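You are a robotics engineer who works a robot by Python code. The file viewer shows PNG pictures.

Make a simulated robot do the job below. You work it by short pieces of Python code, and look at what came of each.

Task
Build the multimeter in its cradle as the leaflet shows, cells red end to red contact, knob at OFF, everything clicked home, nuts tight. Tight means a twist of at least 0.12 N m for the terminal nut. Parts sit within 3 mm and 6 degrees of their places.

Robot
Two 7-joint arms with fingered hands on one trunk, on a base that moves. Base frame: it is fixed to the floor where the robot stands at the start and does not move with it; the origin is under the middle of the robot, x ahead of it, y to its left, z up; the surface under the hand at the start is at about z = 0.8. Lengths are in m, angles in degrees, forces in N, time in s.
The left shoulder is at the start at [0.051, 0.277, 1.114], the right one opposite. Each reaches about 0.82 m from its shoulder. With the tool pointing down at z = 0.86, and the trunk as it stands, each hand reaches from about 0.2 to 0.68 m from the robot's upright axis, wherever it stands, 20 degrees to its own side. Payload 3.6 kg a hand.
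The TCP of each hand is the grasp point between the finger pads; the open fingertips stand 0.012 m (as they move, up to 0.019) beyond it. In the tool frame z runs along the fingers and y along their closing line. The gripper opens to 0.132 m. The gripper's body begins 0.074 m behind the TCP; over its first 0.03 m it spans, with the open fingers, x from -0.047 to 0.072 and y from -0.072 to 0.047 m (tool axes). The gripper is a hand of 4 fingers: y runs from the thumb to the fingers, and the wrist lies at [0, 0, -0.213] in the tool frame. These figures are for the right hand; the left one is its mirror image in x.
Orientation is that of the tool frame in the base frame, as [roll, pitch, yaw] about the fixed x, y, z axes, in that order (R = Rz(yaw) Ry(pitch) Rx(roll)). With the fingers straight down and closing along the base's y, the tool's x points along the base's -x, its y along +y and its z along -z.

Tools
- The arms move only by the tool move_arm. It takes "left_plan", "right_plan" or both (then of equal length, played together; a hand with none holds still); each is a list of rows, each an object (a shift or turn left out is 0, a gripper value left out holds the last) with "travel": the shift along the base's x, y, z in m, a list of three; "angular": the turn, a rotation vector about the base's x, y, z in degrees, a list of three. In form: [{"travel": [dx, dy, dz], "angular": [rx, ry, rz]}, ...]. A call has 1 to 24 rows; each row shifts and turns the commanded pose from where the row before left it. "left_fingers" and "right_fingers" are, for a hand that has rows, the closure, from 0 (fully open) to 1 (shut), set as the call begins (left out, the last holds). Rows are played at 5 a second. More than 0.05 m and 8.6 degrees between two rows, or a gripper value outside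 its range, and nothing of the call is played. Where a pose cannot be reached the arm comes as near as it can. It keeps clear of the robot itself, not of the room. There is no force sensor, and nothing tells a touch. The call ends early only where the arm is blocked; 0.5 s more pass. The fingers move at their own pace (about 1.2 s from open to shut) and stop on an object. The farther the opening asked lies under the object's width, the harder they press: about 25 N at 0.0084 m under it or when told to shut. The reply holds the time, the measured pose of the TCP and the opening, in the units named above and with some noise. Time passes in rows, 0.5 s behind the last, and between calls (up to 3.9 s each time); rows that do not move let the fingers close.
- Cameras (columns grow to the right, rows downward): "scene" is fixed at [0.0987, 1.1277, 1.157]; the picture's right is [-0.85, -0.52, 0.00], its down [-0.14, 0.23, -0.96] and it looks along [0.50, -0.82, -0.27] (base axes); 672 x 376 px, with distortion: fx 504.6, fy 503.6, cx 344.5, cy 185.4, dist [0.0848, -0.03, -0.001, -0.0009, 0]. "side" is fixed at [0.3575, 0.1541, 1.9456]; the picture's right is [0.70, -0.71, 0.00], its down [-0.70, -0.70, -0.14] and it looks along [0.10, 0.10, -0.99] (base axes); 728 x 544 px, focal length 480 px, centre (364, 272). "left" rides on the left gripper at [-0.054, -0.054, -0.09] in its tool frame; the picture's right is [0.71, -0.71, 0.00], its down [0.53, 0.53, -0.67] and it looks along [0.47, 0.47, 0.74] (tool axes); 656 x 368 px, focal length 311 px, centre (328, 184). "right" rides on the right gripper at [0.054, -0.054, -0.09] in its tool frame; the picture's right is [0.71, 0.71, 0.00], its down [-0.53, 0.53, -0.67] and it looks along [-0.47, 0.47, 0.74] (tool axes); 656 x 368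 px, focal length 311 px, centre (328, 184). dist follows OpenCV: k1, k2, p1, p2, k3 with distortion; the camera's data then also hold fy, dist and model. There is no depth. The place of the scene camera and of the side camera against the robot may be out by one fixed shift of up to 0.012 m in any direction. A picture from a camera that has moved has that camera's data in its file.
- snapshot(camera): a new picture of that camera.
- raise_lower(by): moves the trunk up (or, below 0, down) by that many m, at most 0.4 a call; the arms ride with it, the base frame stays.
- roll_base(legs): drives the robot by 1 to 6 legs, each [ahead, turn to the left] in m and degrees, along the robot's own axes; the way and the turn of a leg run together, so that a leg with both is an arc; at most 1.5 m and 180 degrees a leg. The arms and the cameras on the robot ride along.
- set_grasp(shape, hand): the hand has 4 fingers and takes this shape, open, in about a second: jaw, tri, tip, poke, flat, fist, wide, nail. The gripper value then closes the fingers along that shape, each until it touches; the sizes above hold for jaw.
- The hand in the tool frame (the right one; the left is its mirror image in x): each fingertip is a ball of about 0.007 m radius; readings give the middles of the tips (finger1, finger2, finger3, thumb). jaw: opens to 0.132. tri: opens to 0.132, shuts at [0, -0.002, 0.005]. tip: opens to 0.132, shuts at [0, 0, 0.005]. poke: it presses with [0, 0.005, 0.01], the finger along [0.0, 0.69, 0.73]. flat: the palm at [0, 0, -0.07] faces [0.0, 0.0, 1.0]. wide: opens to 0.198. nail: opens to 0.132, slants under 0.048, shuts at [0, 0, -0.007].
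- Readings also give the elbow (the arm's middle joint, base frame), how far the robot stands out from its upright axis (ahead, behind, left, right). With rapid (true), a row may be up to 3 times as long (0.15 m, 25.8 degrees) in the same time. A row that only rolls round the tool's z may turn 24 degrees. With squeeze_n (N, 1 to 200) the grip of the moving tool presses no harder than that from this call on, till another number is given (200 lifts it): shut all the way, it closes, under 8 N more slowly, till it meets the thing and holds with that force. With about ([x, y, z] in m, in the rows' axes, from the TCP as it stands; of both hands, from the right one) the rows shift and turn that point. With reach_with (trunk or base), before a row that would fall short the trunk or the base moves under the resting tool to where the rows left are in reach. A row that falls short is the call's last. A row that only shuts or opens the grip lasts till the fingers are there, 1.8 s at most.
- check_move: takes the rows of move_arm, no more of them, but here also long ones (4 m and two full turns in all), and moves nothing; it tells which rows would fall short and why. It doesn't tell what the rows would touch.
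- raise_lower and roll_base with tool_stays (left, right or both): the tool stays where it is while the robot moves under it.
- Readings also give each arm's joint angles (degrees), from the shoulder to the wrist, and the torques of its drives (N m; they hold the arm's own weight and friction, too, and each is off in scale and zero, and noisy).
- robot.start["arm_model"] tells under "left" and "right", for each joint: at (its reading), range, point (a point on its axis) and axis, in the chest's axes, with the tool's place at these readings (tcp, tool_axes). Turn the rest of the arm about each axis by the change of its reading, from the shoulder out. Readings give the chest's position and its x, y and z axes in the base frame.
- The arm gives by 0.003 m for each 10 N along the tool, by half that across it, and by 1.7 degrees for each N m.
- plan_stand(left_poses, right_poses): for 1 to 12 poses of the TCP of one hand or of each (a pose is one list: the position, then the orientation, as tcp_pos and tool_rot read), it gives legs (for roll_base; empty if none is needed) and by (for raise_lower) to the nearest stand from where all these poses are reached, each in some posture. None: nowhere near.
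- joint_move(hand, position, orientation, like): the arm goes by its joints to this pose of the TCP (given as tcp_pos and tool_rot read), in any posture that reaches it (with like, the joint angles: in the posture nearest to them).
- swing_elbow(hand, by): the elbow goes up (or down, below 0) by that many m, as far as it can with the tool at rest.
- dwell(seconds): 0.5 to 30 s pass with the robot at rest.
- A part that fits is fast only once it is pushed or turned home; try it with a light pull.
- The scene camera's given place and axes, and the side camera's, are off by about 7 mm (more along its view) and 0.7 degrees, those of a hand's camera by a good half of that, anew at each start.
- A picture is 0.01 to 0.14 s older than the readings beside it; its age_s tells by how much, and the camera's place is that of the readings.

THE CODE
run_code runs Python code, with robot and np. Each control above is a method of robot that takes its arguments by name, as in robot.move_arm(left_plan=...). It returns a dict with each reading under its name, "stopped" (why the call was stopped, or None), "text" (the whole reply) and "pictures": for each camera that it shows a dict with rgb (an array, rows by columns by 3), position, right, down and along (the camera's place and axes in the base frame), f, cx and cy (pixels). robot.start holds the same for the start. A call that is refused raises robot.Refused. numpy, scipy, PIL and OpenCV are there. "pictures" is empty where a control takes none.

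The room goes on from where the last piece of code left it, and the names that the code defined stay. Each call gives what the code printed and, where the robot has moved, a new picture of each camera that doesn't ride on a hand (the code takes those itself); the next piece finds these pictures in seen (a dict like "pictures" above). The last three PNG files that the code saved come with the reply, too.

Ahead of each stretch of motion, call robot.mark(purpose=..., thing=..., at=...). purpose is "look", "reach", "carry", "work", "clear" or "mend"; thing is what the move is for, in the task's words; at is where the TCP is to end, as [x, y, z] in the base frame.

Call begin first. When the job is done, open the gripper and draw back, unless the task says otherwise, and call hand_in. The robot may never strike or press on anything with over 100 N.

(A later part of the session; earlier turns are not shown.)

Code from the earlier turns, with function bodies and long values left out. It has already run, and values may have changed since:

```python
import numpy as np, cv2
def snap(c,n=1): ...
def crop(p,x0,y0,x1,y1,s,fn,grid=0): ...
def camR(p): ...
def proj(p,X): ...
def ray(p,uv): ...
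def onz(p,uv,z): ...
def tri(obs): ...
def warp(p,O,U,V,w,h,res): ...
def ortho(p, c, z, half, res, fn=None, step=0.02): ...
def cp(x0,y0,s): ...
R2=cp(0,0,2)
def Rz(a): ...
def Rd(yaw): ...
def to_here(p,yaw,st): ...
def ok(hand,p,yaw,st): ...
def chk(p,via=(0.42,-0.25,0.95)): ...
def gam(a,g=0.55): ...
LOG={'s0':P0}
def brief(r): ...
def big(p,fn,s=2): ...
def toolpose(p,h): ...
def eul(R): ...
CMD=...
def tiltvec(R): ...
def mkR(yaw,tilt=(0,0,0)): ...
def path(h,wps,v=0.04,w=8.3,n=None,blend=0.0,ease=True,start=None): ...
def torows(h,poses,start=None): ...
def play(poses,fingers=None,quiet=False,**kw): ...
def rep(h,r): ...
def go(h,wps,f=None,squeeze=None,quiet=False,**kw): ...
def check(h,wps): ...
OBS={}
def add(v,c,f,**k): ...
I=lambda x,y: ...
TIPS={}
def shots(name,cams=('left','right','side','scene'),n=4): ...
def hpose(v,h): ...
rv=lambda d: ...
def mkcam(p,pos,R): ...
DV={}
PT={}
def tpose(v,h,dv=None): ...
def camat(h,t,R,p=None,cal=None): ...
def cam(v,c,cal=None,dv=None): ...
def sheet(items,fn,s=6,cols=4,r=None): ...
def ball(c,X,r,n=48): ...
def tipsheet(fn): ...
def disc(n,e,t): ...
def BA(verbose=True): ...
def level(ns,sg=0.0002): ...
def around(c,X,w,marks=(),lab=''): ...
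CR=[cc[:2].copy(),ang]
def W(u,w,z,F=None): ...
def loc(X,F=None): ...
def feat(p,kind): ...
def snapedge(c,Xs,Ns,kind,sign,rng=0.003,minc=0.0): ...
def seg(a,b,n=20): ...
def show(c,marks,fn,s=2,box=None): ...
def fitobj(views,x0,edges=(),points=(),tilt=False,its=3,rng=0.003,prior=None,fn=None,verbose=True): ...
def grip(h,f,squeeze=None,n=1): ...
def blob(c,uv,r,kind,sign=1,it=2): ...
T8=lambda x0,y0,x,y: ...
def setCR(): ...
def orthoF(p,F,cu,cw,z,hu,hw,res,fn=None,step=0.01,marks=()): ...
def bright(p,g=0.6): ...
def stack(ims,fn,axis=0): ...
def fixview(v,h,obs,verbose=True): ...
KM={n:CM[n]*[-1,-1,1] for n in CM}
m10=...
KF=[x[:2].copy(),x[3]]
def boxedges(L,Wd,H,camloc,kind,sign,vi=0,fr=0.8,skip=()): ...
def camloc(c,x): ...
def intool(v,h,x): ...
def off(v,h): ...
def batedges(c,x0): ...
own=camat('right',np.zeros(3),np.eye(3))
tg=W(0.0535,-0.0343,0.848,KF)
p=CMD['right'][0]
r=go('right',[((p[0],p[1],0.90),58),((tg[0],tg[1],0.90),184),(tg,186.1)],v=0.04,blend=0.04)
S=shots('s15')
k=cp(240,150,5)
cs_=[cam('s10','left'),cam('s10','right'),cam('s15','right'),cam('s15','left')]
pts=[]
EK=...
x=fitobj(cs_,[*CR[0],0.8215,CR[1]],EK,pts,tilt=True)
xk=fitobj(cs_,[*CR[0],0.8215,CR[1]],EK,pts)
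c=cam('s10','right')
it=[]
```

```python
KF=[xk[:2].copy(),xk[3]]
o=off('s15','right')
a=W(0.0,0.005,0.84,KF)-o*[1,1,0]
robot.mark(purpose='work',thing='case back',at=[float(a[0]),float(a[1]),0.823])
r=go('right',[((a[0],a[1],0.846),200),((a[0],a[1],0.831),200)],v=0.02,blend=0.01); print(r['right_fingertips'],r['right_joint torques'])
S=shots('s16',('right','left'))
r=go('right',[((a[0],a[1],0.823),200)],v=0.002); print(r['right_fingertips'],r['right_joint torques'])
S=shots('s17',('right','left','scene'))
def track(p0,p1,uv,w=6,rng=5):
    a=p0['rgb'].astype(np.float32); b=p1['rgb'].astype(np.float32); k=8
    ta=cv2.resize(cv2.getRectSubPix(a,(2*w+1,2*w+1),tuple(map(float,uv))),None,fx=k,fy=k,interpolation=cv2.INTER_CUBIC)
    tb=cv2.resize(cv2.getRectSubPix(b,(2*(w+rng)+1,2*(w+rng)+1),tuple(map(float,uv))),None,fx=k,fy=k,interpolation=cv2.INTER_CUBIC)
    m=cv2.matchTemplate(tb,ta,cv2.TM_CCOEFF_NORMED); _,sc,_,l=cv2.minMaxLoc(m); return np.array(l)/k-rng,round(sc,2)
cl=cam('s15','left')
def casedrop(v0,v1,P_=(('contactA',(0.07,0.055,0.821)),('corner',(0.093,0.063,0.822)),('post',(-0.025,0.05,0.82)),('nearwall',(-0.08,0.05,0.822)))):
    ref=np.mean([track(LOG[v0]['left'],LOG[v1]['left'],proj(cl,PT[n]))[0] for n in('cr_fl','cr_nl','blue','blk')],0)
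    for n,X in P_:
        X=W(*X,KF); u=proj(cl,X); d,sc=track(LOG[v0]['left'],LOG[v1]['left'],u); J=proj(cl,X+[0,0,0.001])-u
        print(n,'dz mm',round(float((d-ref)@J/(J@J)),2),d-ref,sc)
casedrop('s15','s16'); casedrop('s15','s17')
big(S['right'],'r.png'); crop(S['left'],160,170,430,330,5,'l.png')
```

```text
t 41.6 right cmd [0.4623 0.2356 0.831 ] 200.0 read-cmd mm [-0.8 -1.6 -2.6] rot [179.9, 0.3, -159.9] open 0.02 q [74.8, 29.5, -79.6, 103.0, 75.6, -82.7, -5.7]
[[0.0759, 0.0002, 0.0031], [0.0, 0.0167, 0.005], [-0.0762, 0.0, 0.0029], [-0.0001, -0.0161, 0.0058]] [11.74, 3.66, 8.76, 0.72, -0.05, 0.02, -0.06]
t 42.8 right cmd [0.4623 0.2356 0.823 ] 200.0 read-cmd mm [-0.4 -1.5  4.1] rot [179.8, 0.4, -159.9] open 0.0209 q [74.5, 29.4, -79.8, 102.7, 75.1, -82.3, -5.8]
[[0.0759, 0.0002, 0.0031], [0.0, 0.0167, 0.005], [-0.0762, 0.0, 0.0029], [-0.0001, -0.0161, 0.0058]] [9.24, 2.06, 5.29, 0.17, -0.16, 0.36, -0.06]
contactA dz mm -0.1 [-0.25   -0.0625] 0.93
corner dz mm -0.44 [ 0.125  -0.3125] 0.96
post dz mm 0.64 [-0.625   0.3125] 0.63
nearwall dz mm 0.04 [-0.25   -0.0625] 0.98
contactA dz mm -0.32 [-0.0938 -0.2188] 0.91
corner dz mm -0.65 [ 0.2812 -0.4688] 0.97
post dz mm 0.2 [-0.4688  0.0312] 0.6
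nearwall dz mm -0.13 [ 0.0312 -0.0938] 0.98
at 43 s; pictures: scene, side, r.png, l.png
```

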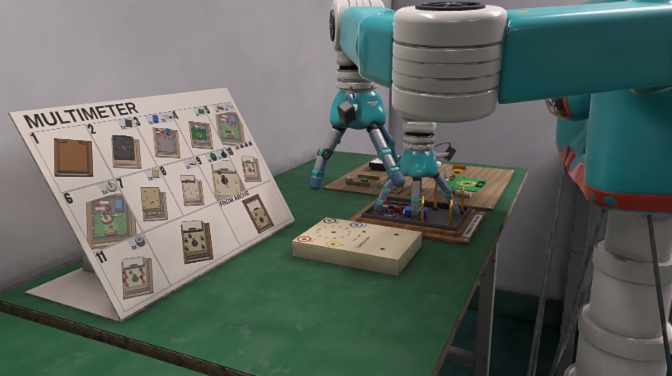

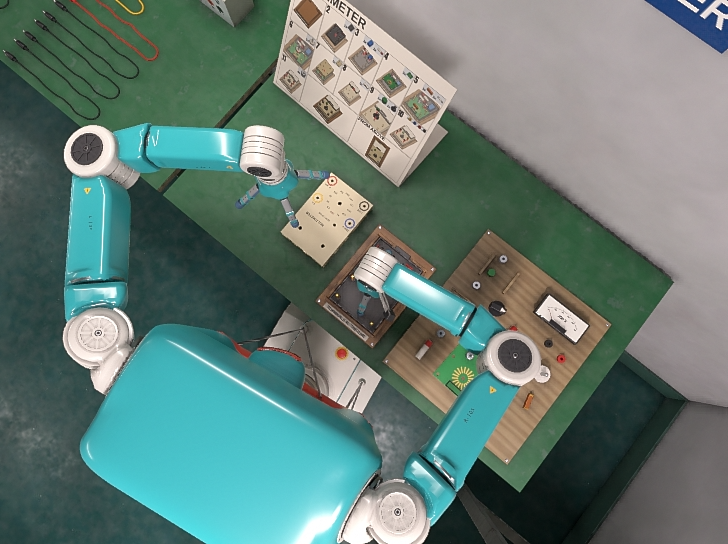

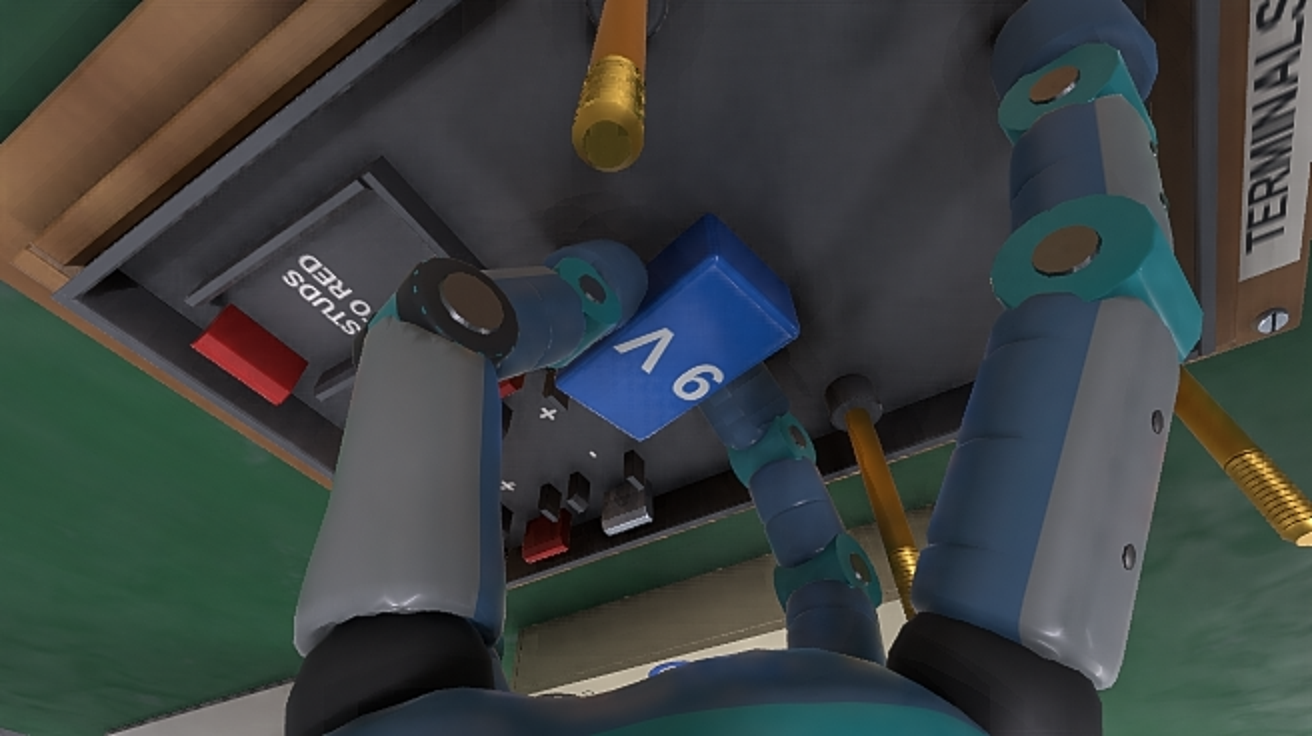

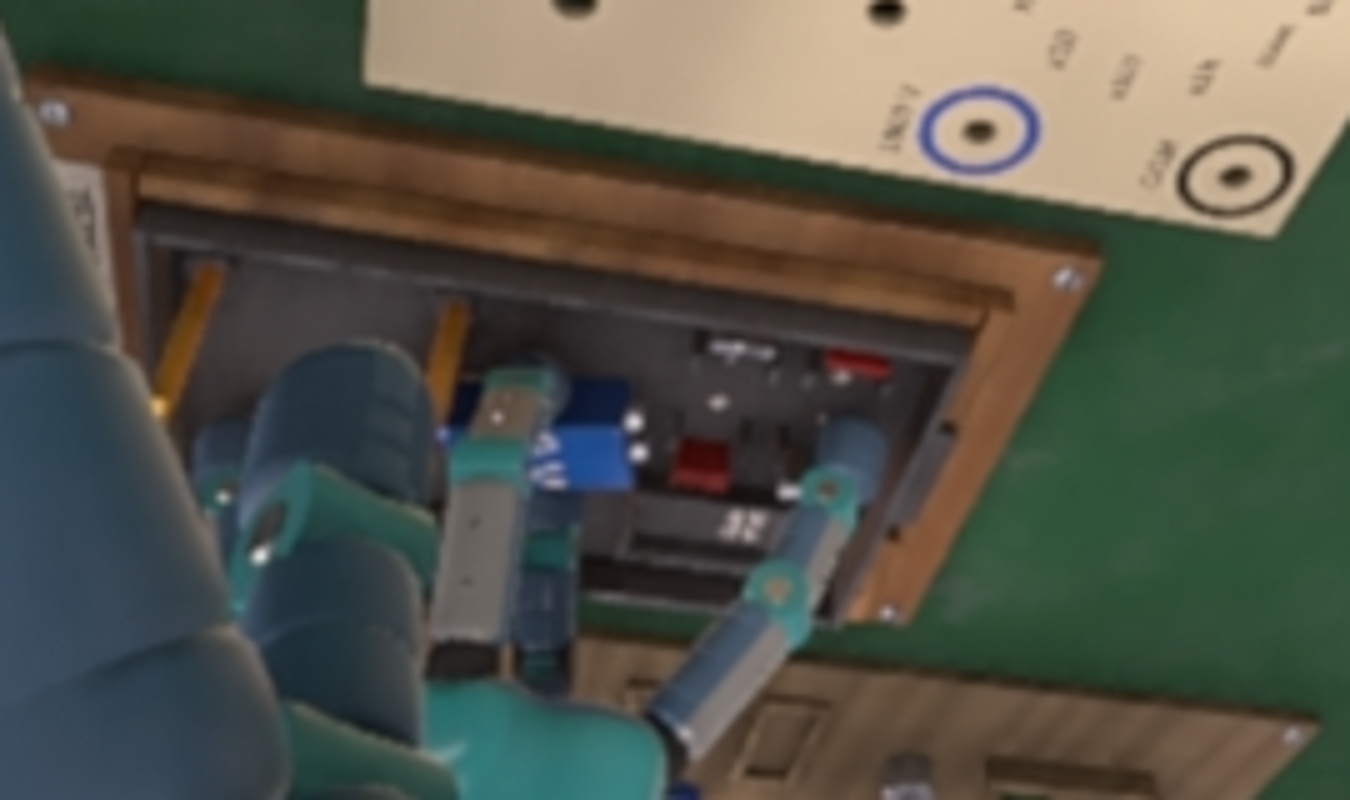

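```python
AM=robot.start['arm_model']
def fk(h,r):
    m=AM[h]; qd=np.array(r[h+'_joint angles'])-m['at']; R=np.eye(3); t=np.zeros(3); pts=[];ax=[]
    for i in range(7):
        p=R@np.array(m['point'][i])+t; a=R@np.array(m['axis'][i]); a/=np.linalg.norm(a); pts.append(p);ax.append(a)
        Q=rv(a*qd[i]); R=Q@R; t=Q@(t-p)+p
    tcp=R@np.array(m['tcp'])+t; Cx=np.array(r['chest axes']).T
    J=np.array([Cx@np.cross(a,tcp-p) for a,p in zip(ax,pts)]); Jw=np.array([Cx@a for a in ax])
    return Cx@tcp+r['chest position'],J,Jw
def force(h,r0,r1):
    _,J,Jw=fk(h,r1); d=np.array(r1[h+'_joint torques'])-r0[h+'_joint torques']
    Fz=-(J[:,2]@d)/(J[:,2]@J[:,2]); F=np.linalg.lstsq(J,-d,rcond=None)[0]
    return round(Fz,1),np.round(F,1),np.round(d,2),np.round(J[:,2],2)
print(force('right',LOG['s16']['r'],LOG['s17']['r']), force('right',LOG['s15']['r'],LOG['s17']['r']))
for v in('s15','s16','s17'): print(v,fk('right',LOG[v]['r'])[0],tpose(v,'right')[0],LOG[v]['r']['chest position'])
for uv in [(716,250),(640,439),(556,383)]: print(track(LOG['s16']['right'],LOG['s17']['right'],R2(*uv)))
for uv in [(608,140),(547,413),(1272,321),(300,275),(30,250)]: print(uv,track(LOG['s16']['right'],LOG['s17']['right'],R2(*uv),w=10,rng=8))
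```

```text
(np.float64(9.3), array([ 0.5, -2.3, 10.5]), array([-2.5 , -1.6 , -3.47, -0.55, -0.11,  0.34,  0.  ]), array([ 0.34,  0.03,  0.3 ,  0.07, -0.  ,  0.  ,  0.  ])) (np.float64(11.2), array([ 1.7, -3.3, 12.5]), array([-3.5 , -2.43, -3.68, -0.25, -0.05,  0.44, -0.06]), array([ 0.34,  0.03,  0.3 ,  0.07, -0.  ,  0.  ,  0.  ]))
s15 [0.5184 0.1965 0.8479] [0.5185 0.1975 0.8472] [0.086, 0.1813, 1.1422]
s16 [0.461  0.2332 0.8297] [0.4616 0.2347 0.8291] [0.086, 0.1812, 1.1422]
s17 [0.4617 0.2336 0.8267] [0.4617 0.2344 0.827 ] [0.0855, 0.1811, 1.1423]
(array([0. , 1.5]), 0.97)
(array([-0.125,  1.5  ]), 0.96)
(array([-0.375,  1.125]), 0.86)
(608, 140) (array([-1.,  8.]), 0.84)
(547, 413) (array([-0.5 ,  4.25]), 0.99)
(1272, 321) (array([5.875, 3.75 ]), 0.99)
(300, 275) (array([-2.75 ,  4.125]), 0.99)
(30, 250) (array([-5.875,  4.   ]), 0.96)
at 43 s; pictures: none, as the robot has not moved
```

```python
r=go('right',[((a[0],a[1],0.818),200)],v=0.002,f=1.0,squeeze=25); print(r['right_fingertips'],force('right',LOG['s16']['r'],r))
S=shots('s18',('right','left','scene'))
casedrop('s15','s18')
for uv in [(716,250),(640,439),(556,383)]: print(track(LOG['s17']['right'],LOG['s18']['right'],R2(*uv)))
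for uv in [(547,413),(1272,321),(300,275),(30,250)]: print(uv,track(LOG['s17']['right'],LOG['s18']['right'],R2(*uv),w=10,rng=10))
print(tpose('s18','right')[0])
big(S['right'],'r.png')
```

```text
t 43.7 right cmd [0.4623 0.2356 0.818 ] 200.0 read-cmd mm [ 0.2 -1.1  7.9] rot [179.8, 0.4, -159.9] open 0.0219 q [74.4, 29.3, -79.8, 102.6, 74.9, -82.2, -5.9]
[[0.0759, 0.0002, 0.0031], [-0.0004, 0.0171, 0.0043], [-0.0762, 0.0, 0.0029], [0.0008, -0.0156, 0.0037]] (np.float64(13.6), array([-0.2, -4.1, 16.2]), array([-3.86, -2.16, -4.83, -1.25, -0.2 ,  0.59, -0.03]), array([ 0.34,  0.03,  0.31,  0.07, -0.  ,  0.  ,  0.  ]))
contactA dz mm -0.37 [-0.0625 -0.25  ] 0.87
corner dz mm -0.71 [ 0.1875 -0.5   ] 0.96
post dz mm 0.1 [-0.3125  0.    ] 0.6
nearwall dz mm 0.03 [-0.0625  0.    ] 0.98
(array([0.25, 2.  ]), 0.98)
(array([0.125, 1.75 ]), 0.99)
(array([-0.125,  1.875]), 0.99)
(547, 413) (array([0. , 1.5]), 0.98)
(1272, 321) (array([2.125, 1.5  ]), 0.98)
(300, 275) (array([-0.875,  1.375]), 0.99)
(30, 250) (array([-2.  ,  1.25]), 0.95)
[0.4616 0.2344 0.8261]
at 44 s; pictures: scene, side, r.png
```

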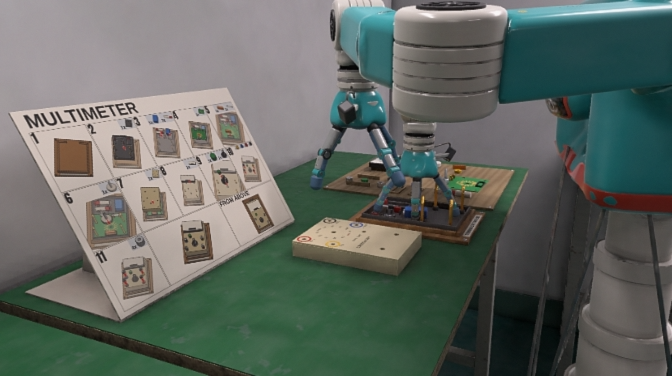

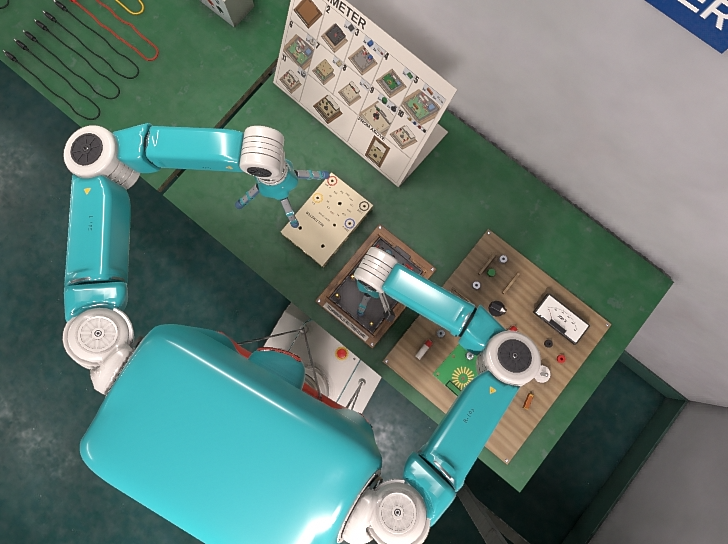

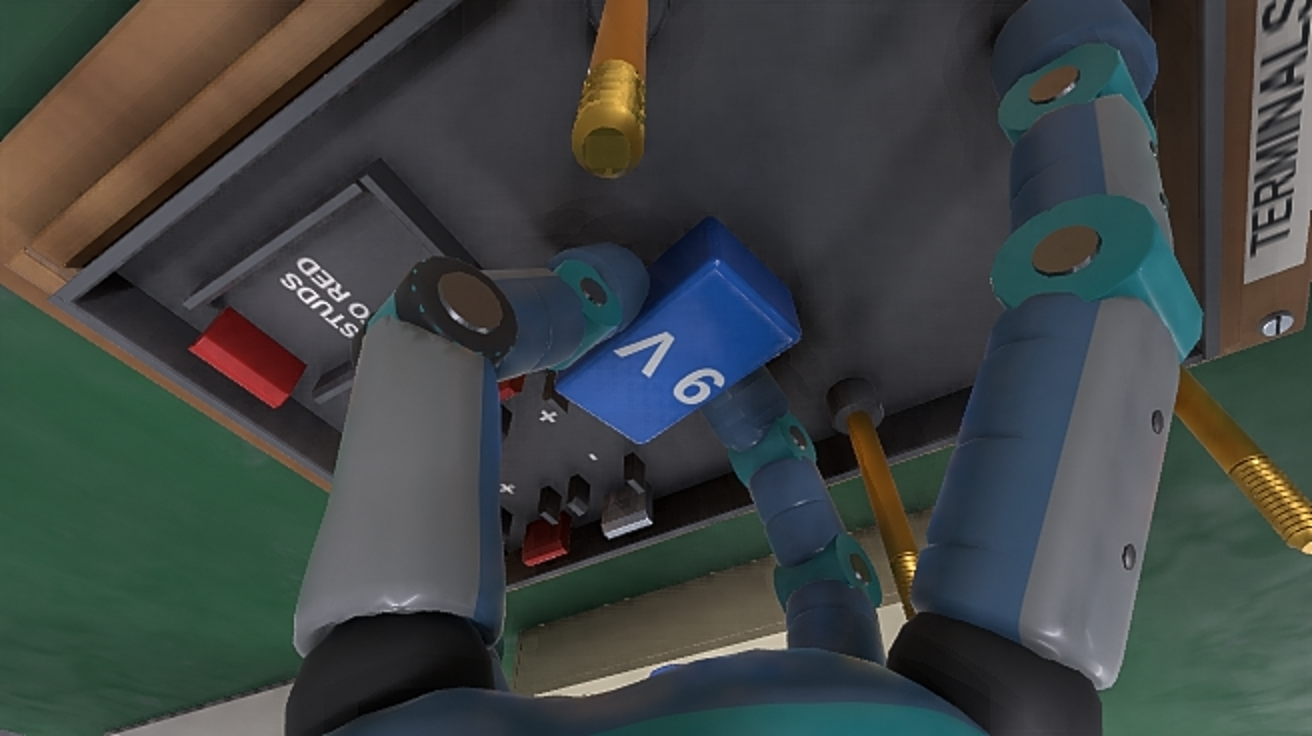

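```python
def dropval(v0,v1):
    ref=np.mean([track(LOG[v0]['left'],LOG[v1]['left'],proj(cl,PT[n]))[0] for n in('cr_fl','cr_nl','blue','blk')],0); out=[]
    for X in((0.07,0.055,0.821),(0.093,0.063,0.822),(-0.08,0.05,0.822)):
        X=W(*X,KF); u=proj(cl,X); d,sc=track(LOG[v0]['left'],LOG[v1]['left'],u); J=proj(cl,X+[0,0,0.001])-u; out.append(float((d-ref)@J/(J@J)))
    return np.round(out,2)
for i,z in enumerate((0.813,0.808)):
    r=go('right',[((a[0],a[1],z),200)],v=0.002); print(r['right_fingertips'],force('right',LOG['s16']['r'],r))
    S=shots('s19_%d'%i,('right','left')); d=dropval('s15','s19_%d'%i); print(d,tpose('s19_%d'%i,'right')[0])
    if d.mean()<-1.3: break
big(S['right'],'r.png')
```

```text
t 44.6 right cmd [0.4623 0.2356 0.813 ] 200.0 read-cmd mm [ 0.4 -1.  11.4] rot [179.8, 0.5, -159.9] open 0.0233 q [74.3, 29.1, -79.9, 102.3, 74.7, -82.1, -6.0]
[[0.0759, 0.0002, 0.0031], [0.0, 0.0168, 0.004], [-0.0762, 0.0, 0.0029], [0.0003, -0.0159, 0.0031]] (np.float64(21.5), array([ 0.5, -2.7, 23. ]), array([-6.24, -1.91, -7.87, -0.99, -0.24,  1.04,  0.1 ]), array([ 0.34,  0.03,  0.31,  0.07, -0.  ,  0.  , -0.  ]))
[-0.46 -0.61  0.3 ] [0.4621 0.2347 0.8244]
t 45.6 right cmd [0.4623 0.2356 0.808 ] 200.0 read-cmd mm [ 0.4 -1.2 15.4] rot [179.9, 0.6, -159.9] open 0.0245 q [74.2, 29.0, -80.0, 102.1, 74.5, -82.1, -6.0]
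[[0.0759, 0.0002, 0.0031], [0.0, 0.0168, 0.004], [-0.0762, 0.0, 0.0029], [0.0003, -0.0159, 0.0031]] (np.float64(31.6), array([ 1.1, -6.6, 35.3]), array([ -8.56,  -4.45, -12.06,  -1.79,  -0.33,   1.49,   0.07]), array([ 0.34,  0.03,  0.3 ,  0.07, -0.  ,  0.  , -0.  ]))
[-0.6  -0.77  0.28] [0.4621 0.2346 0.8234]
at 46 s; pictures: scene, side, r.png
```

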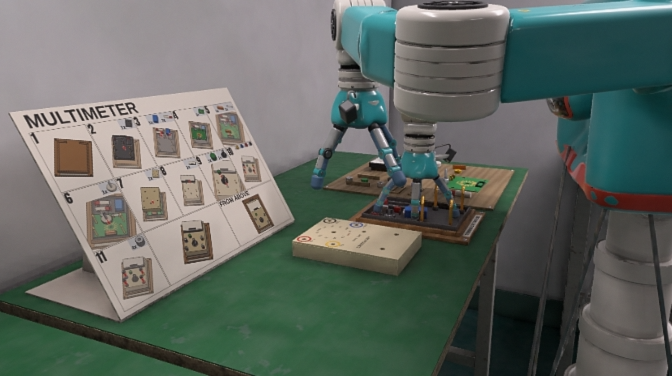

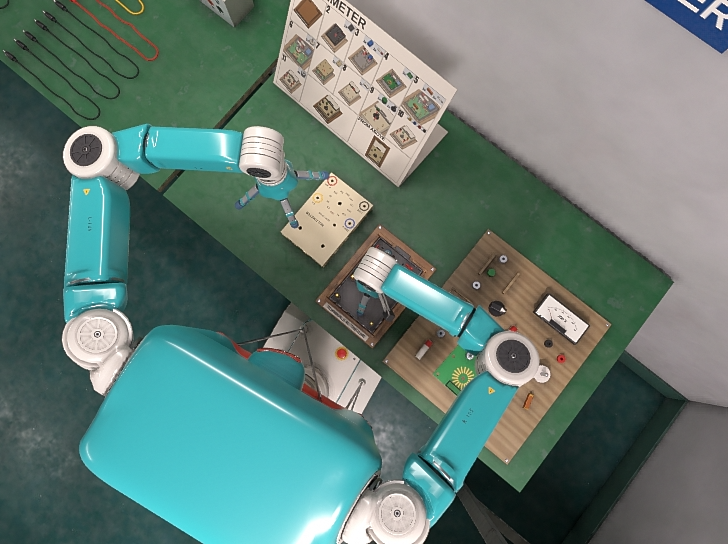

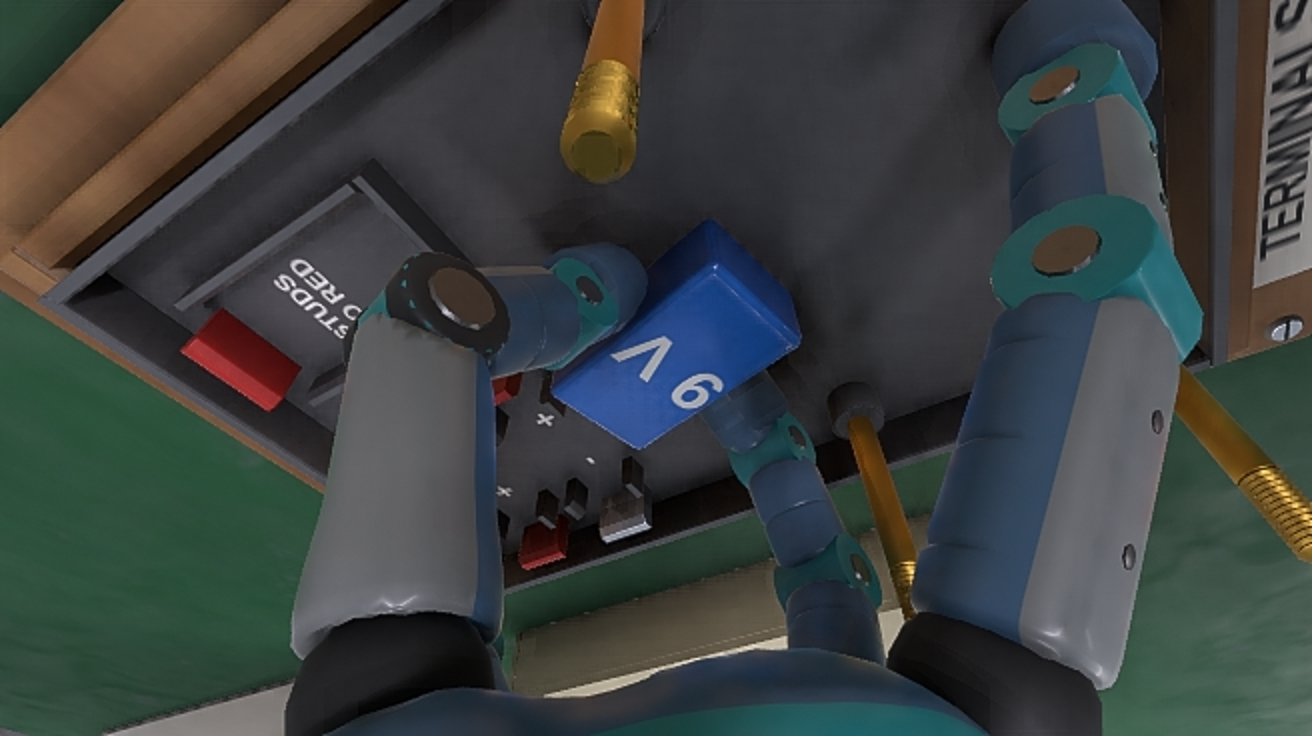

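```python
tg=W(0.0535,-0.0343,0.842,KF)-o*[1,1,0]
robot.mark(purpose='carry',thing='9 V battery',at=[float(tg[0]),float(tg[1]),0.827])
r=go('right',[((a[0],a[1],0.853),200),((tg[0],tg[1],0.853),186.1),(tg,186.1)],v=0.02,blend=0.012); print(r['right_fingertips'])
S=shots('s20'); print(dropval('s15','s20'))
big(S['right'],'r.png'); crop(S['left'],230,190,430,330,6,'l.png')
```

```text
t 47.6 right cmd [0.5197 0.2022 0.842 ] 186.1 read-cmd mm [-0.4 -1.2  0.3] rot [-179.9, -0.2, -173.9] open 0.0238 q [73.8, 36.2, -76.0, 99.1, 78.3, -83.5, -3.0]
[[0.0759, 0.0002, 0.0031], [0.0, 0.0168, 0.004], [-0.0762, 0.0, 0.0029], [0.0005, -0.0168, 0.004]]
[-0.18 -0.17 -0.05]
at 48 s; pictures: scene, side, r.png, l.png
```

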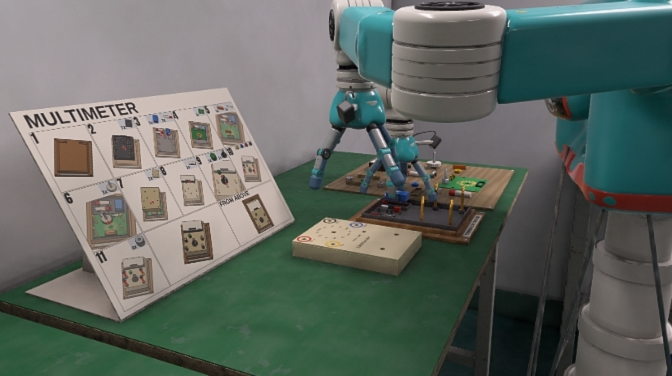

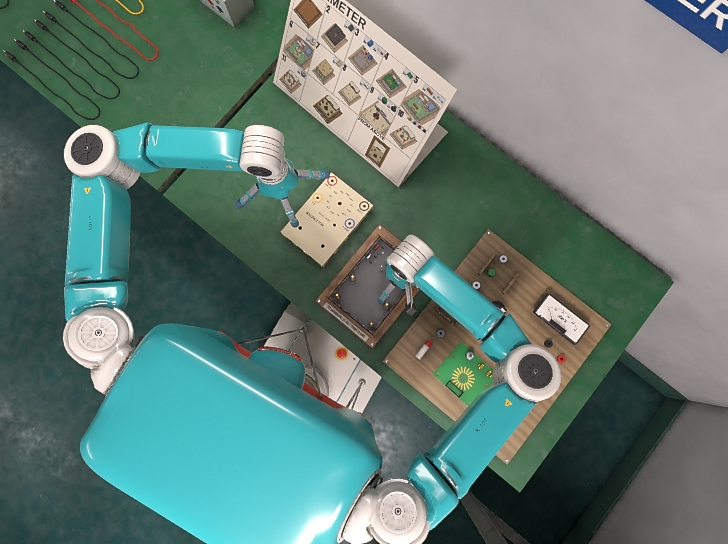

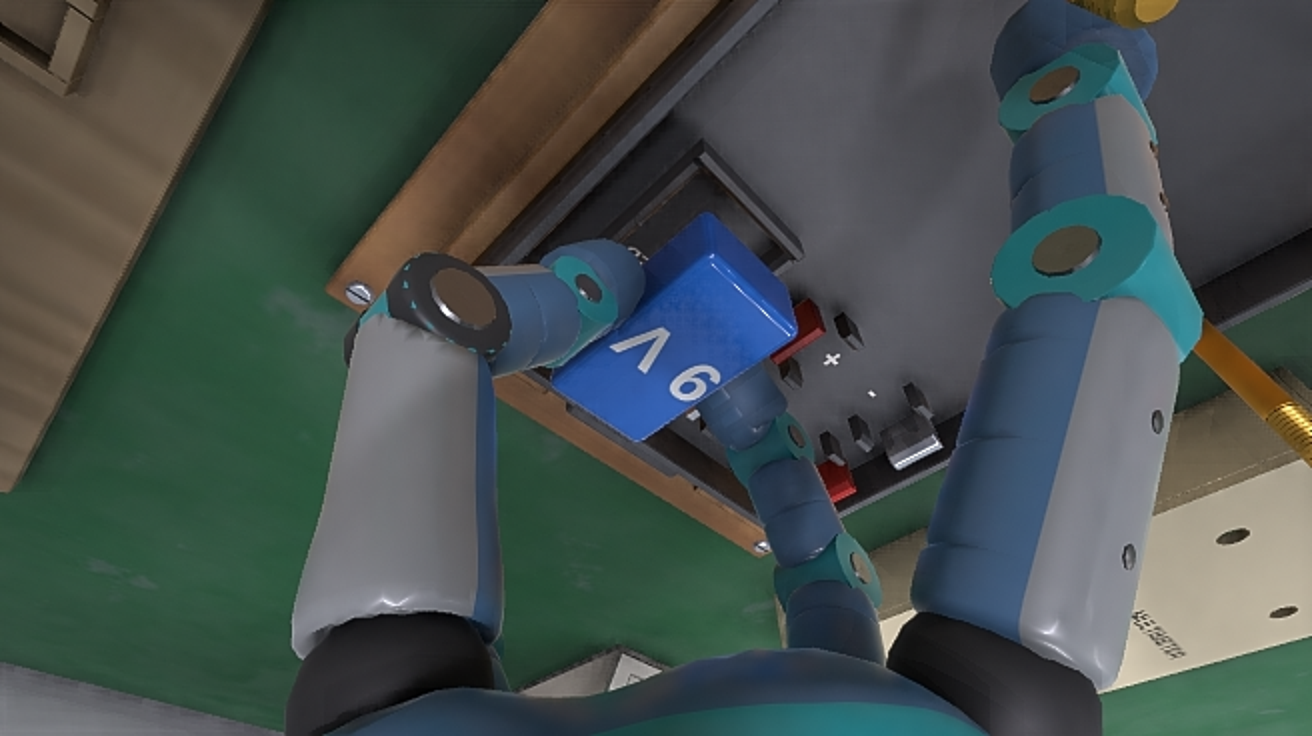

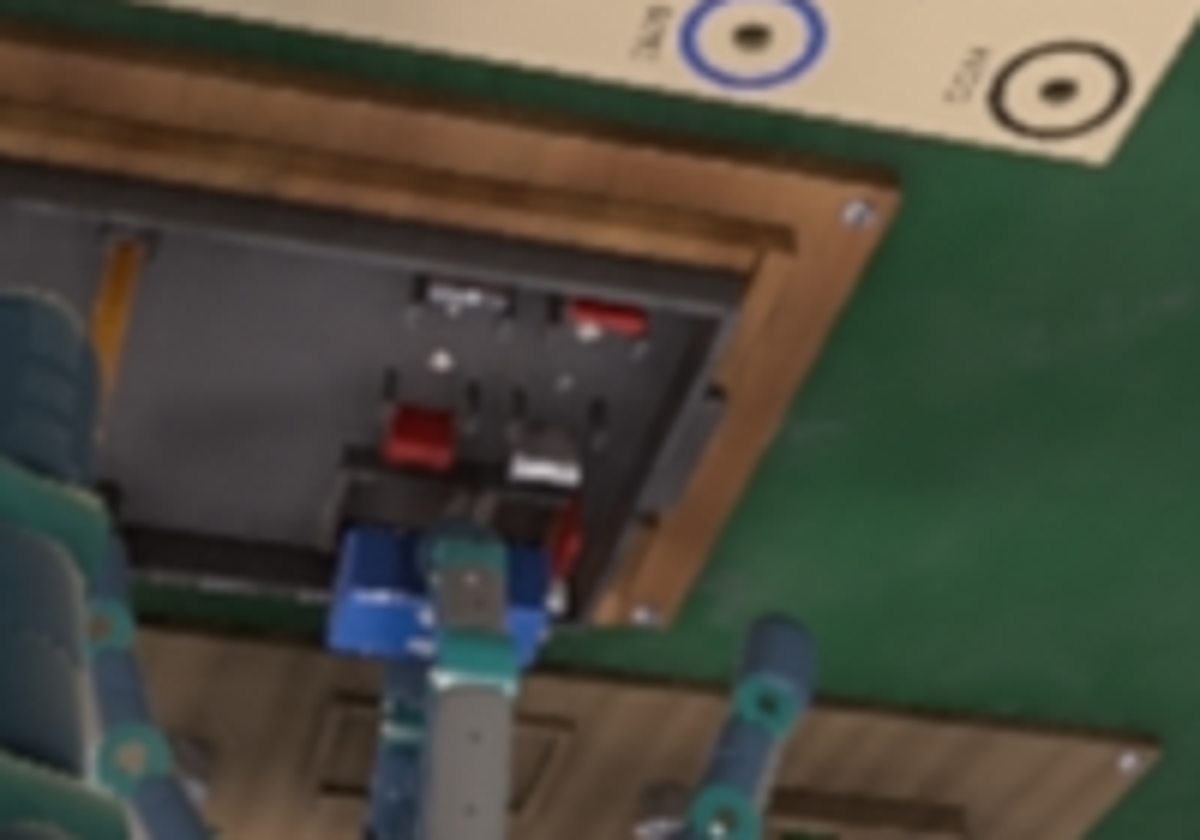

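```python
from scipy.ndimage import gaussian_filter
def patch(c,cu,cw,z,hu,hw,res=0.0005,F=None):
    F=F or CR; R=Rz(F[1]); a=warp(c,W(cu+hu,cw+hw,z,F),-R[:,1],-R[:,0],int(2*hw/res),int(2*hu/res),res).astype(float).mean(2)
    a=gaussian_filter(a,1.2)-gaussian_filter(a,12); return (a-a.mean())/a.std()
vs=[cam('s0','right'),cam('s3','right'),cam('s4','right'),cam('s2','right'),cam('s0','left')]
for i,j,box in[(0,1,(0.03,0,0.05,0.035)),(2,3,(0.03,0.02,0.05,0.025)),(1,4,(-0.04,0.03,0.035,0.02)),(2,4,(-0.03,0.03,0.03,0.02))]:
    zs=np.arange(0.798,0.816,0.0005); s=[(patch(vs[i],box[0],box[1],z,*box[2:])*patch(vs[j],box[0],box[1],z,*box[2:])).mean() for z in zs]; print(i,j,zs[np.argmax(s)],round(max(s),3),round(min(s),3))
stack([orthoF(bright(vs[i]),CR,0,0,0.806,0.125,0.09,0.00025) for i in(1,3)],'a.png',1)
```

```text
0 1 0.806999999999999 0.96 0.673
2 3 0.8064999999999991 0.969 0.819
1 4 0.798 0.064 0.012
2 4 0.798 0.037 -0.009
at 48 s; pictures: a.png
```

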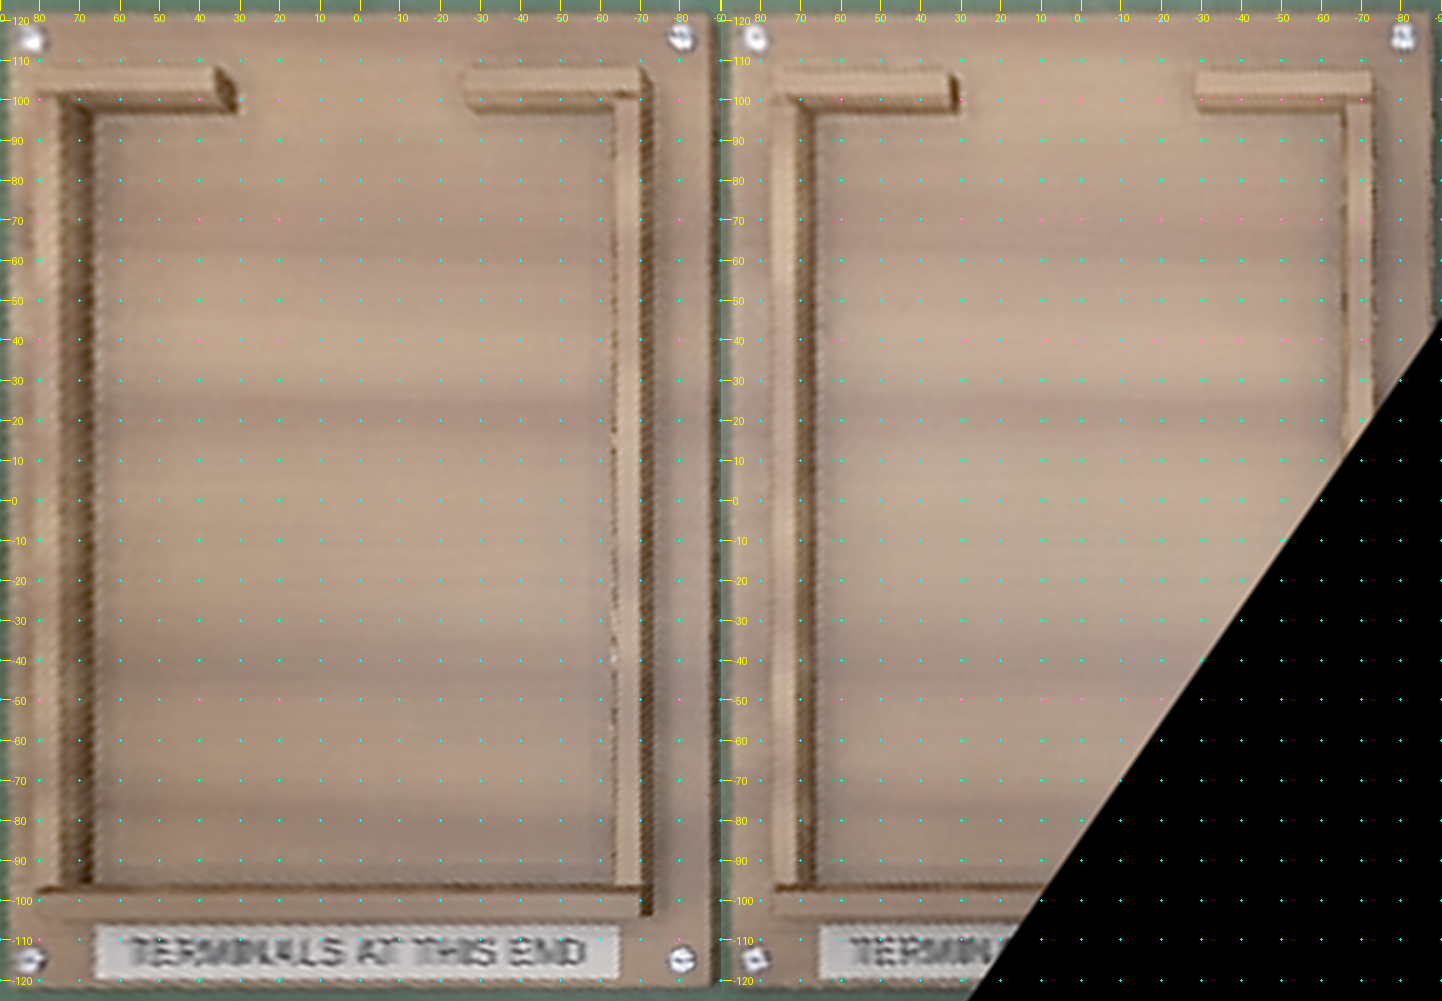

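```python
KZ=xk[2]
def K(u,w,dz=0.0): return W(u,w,KZ+dz,KF)
def Kp(n): m=KM[n]; return K(m[0],m[1],m[2])
def regcase(v,h='right',extra=(),names=('mk_p1','mk_m1')):
    c=cam(v,h); obs=[]
    for n in names:
        obs.append((Kp(n),blob(c,proj(c,Kp(n)),8 if '_p' in n else 6,'gray')))
    fixview(v,h,obs+[(n,R2(*u)) for n,u in extra])
regcase('s20',extra=[('cr_fr',(358,293)),('cr_fl',(762,547)),('mh_r',(1232,536)),('mh_l',(1283,612))])
c=cam('s20','right'); t,R=tpose('s20','right')
x0=[t[0],t[1],t[2]-0.0005,6.1]
x=fitobj([c,cam('s15','left')],x0,batedges(c,x0)+[(1,(-.02225,-.01,0),(-.02225,.01,0),(-1,0,0),'blue',-1)][:0],prior=[5,5,0.5,5]); print(intool('s20','right',x),loc(x[:3],KF),x[3]-KF[1],off('s20','right'))
def boxlines(c,x,L,Wd,H):
    Rr=Rz(x[3]); V=lambda a,b,z:np.array(x[:3])+Rr@[a*L/2,b*Wd/2,-z*H]
    return [proj(c,seg(V(*p),V(*q_),25)) for p,q_ in [((1,1,z),(1,-1,z)) for z in(0,1)]+[((-1,1,z),(-1,-1,z)) for z in(0,1)]+[((1,1,z),(-1,1,z)) for z in(0,1)]+[((1,-1,z),(-1,-1,z)) for z in(0,1)]]
cl2=cam('s15','left'); cl2=dict(cl2,rgb=LOG['s20']['left']['rgb'])
pk=[proj(c,seg(K(*p),K(*q_),25)) for p,q_ in[((.0277,-.0178,-.012),(.0277,-.0507,-.012)),((.0277,-.0507,-.012),(.08,-.0507,-.012))]]
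sheet([(c,(265,60,425,230),boxlines(c,x,.0445,.026,.016)+pk,''),(cl2,(270,255,340,320),boxlines(cl2,x,.0445,.026,.016),'')],'a.png',r=800)
```

```text
view s20 right [ 0.27  0.18 -0.5   0.06  0.02 -0.  ] res [-0.5 -0.4 -0.1 -0.5  0.2  0.2  0.4  0.1  0.   0.3 -0.1  0.3]
fit [0.5195 0.2018 0.8424] [5.52 0.   0.  ] sd [0.11 0.18 0.22 0.22] res px [-0.12, 0.1, 0.71, -0.07, -0.09]
(array([-0.0002,  0.0005,  0.0003]), np.float64(179.40494801535306)) [ 0.0547 -0.0326  0.8424] -0.628599621322822 [-0.0003 -0.0009  0.0007]
at 48 s; pictures: a.png
```

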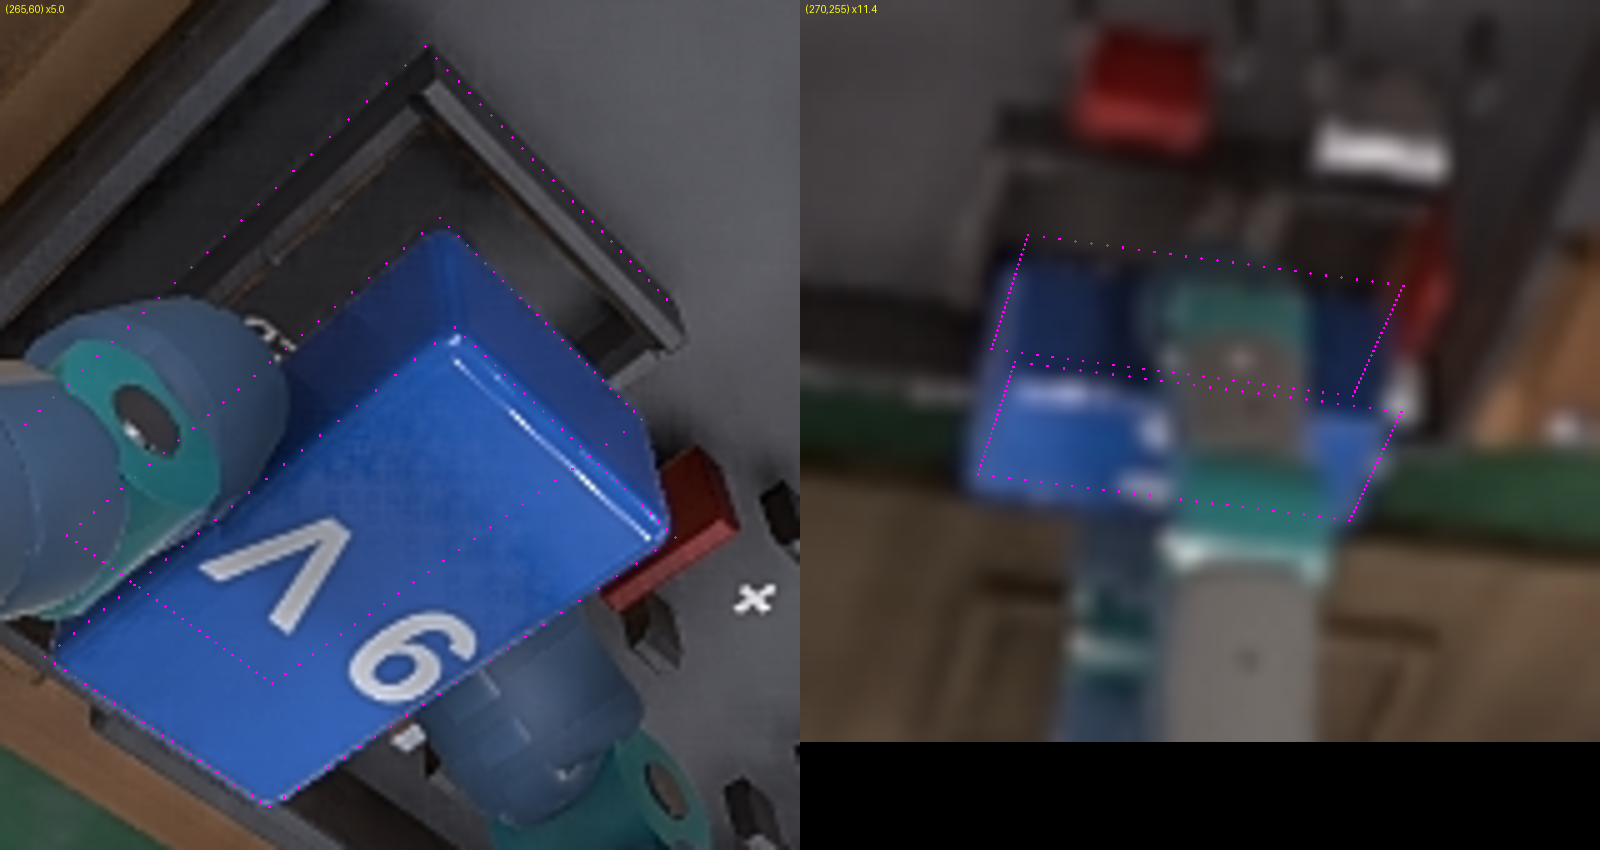

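```python
LOG['s20']['left']['x']=1
def regleft(v):
    c0_=cam('s15','left'); obs=[]
    for n in('cr_fl','cr_nl','blue','blk','mh_l','mh_r','rot','red','tray_fl'):
        u=proj(c0_,PT[n]); d,sc=track(LOG['s15']['left'],LOG[v]['left'],u)
        if sc>0.9: obs.append((n,u+d))
    fixview(v,'left',obs,False); return cam(v,'left')
cl2=regleft('s20')
for s_ in (1.0,0.985,0.97):
  for H_ in (0.016,):
    L_,W_=.0445*s_,.026*s_
    E=boxedges(L_,W_,H_*s_,camloc(c,x0),'blue',-1,skip=('yp',))+[(0,(0.006,W_/2,0),(.019,W_/2,0),(0,1,0),'blue',-1),(0,(-0.02,W_/2,0),(-.014,W_/2,0),(0,1,0),'blue',-1)]
    E+=[(1,(-L_/2,-.01,0),(-L_/2,.01,0),(-1,0,0),'blue',-1),(1,(-.02,-W_/2,0),(-.012,-W_/2,0),(0,-1,0),'blue',-1),(1,(-.02,W_/2,-H_*s_),(-.01,W_/2,-H_*s_),(0,1,0),'blue',-1),(1,(.01,W_/2,-H_*s_),(.02,W_/2,-H_*s_),(0,1,0),'blue',-1)]
    x=fitobj([c,cl2],[t[0]-0.001,t[1]-0.001,t[2]+0.001,6.1],E,rng=0.004); print(s_,intool('s20','right',x),loc(x[:3],KF))
sheet([(c,(265,60,425,230),boxlines(c,x,L_,W_,.016*s_)+pk,''),(cl2,(270,235,360,325),boxlines(cl2,x,L_,W_,.016*s_)+[proj(cl2,Kp(n)) for n in('mk_p1','mk_m2')]+[proj(cl2,t+R@X) for X in TIPS[('s20','right')]],'')],'a.png',r=800)
```

```text
fit [0.519  0.2007 0.8437] [5.56 0.   0.  ] sd [0.09 0.09 0.1  0.22] res px [0.27, -0.26, 1.4, -0.07, -0.07, 0.24, -0.1, -0.13, -0.09]
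1.0 (array([ 0.0005, -0.0006, -0.001 ]), np.float64(179.4441285313511)) [ 0.054  -0.0336  0.8437]
fit [0.5187 0.2006 0.8441] [5.59 0.   0.  ] sd [0.07 0.08 0.09 0.21] res px [-0.05, -0.01, 0.87, -0.1, -0.08, 0.24, -0.03, -0.03, 0.02]
0.985 (array([ 0.0008, -0.0007, -0.0014]), np.float64(179.47305196784168)) [ 0.0537 -0.0337  0.8441]
fit [0.5183 0.2004 0.8444] [5.51 0.   0.  ] sd [0.08 0.09 0.1  0.21] res px [-0.49, 0.16, 0.26, -0.05, -0.08, 0.24, 0.03, 0.06, 0.1]
0.97 (array([ 0.0012, -0.0007, -0.0017]), np.float64(179.3921318763223)) [ 0.0533 -0.0338  0.8444]
at 48 s; pictures: a.png
```

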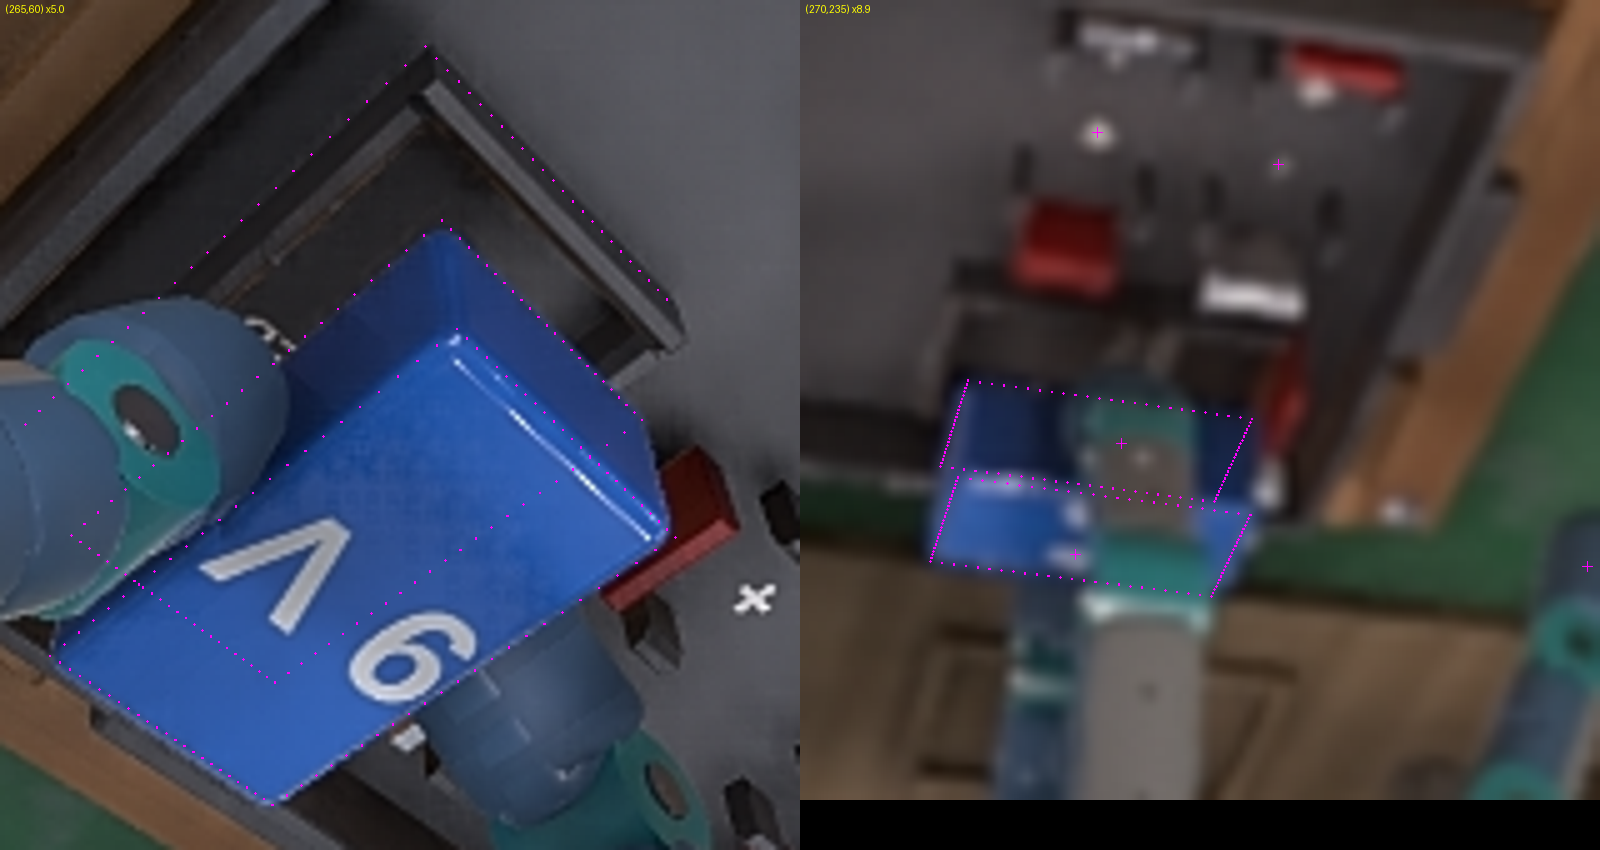

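```python
p=CMD['right'][0]+Rz(KF[1])@[-0.0003,-0.0006,0]
r=go('right',[((p[0],p[1],0.836),186.65),((p[0],p[1],0.826),186.65)],v=0.004); print(r['right_fingertips'],force('right',LOG['s20']['r'],r))
S=shots('s21',('right','left'))
def regr(v,extra):
    regcase(v,extra=extra); t,R=tpose(v,'right'); print('tcp',loc(t,KF),'off',off(v,'right'))
print([track(LOG['s20']['right'],S['right'],R2(*uv)) for uv in [(713,252),(640,439),(556,383)]])
big(S['right'],'r.png'); crop(S['left'],230,190,430,330,6,'l.png')
```

```text
t 49.0 right cmd [0.5195 0.2016 0.826 ] 186.6 read-cmd mm [-0.4 -0.   5.5] rot [-180.0, 0.0, -173.3] open 0.0238 q [72.6, 35.7, -76.8, 98.4, 76.8, -82.4, -3.7]
[[0.0759, 0.0002, 0.0031], [0.0, 0.0168, 0.004], [-0.0762, 0.0, 0.0029], [0.0005, -0.0168, 0.004]] (np.float64(5.4), array([ 1. , -3.2,  6.7]), array([-1.72, -2.14, -1.89,  0.  ,  0.19,  0.5 ,  0.11]), array([ 0.39,  0.05,  0.31,  0.06, -0.  ,  0.  , -0.  ]))
[(array([-0.125, -0.25 ]), 0.95), (array([ 0.375, -0.5  ]), 0.85), (array([ 0.25, -0.75]), 0.83)]
at 49 s; pictures: scene, side, r.png, l.png
```

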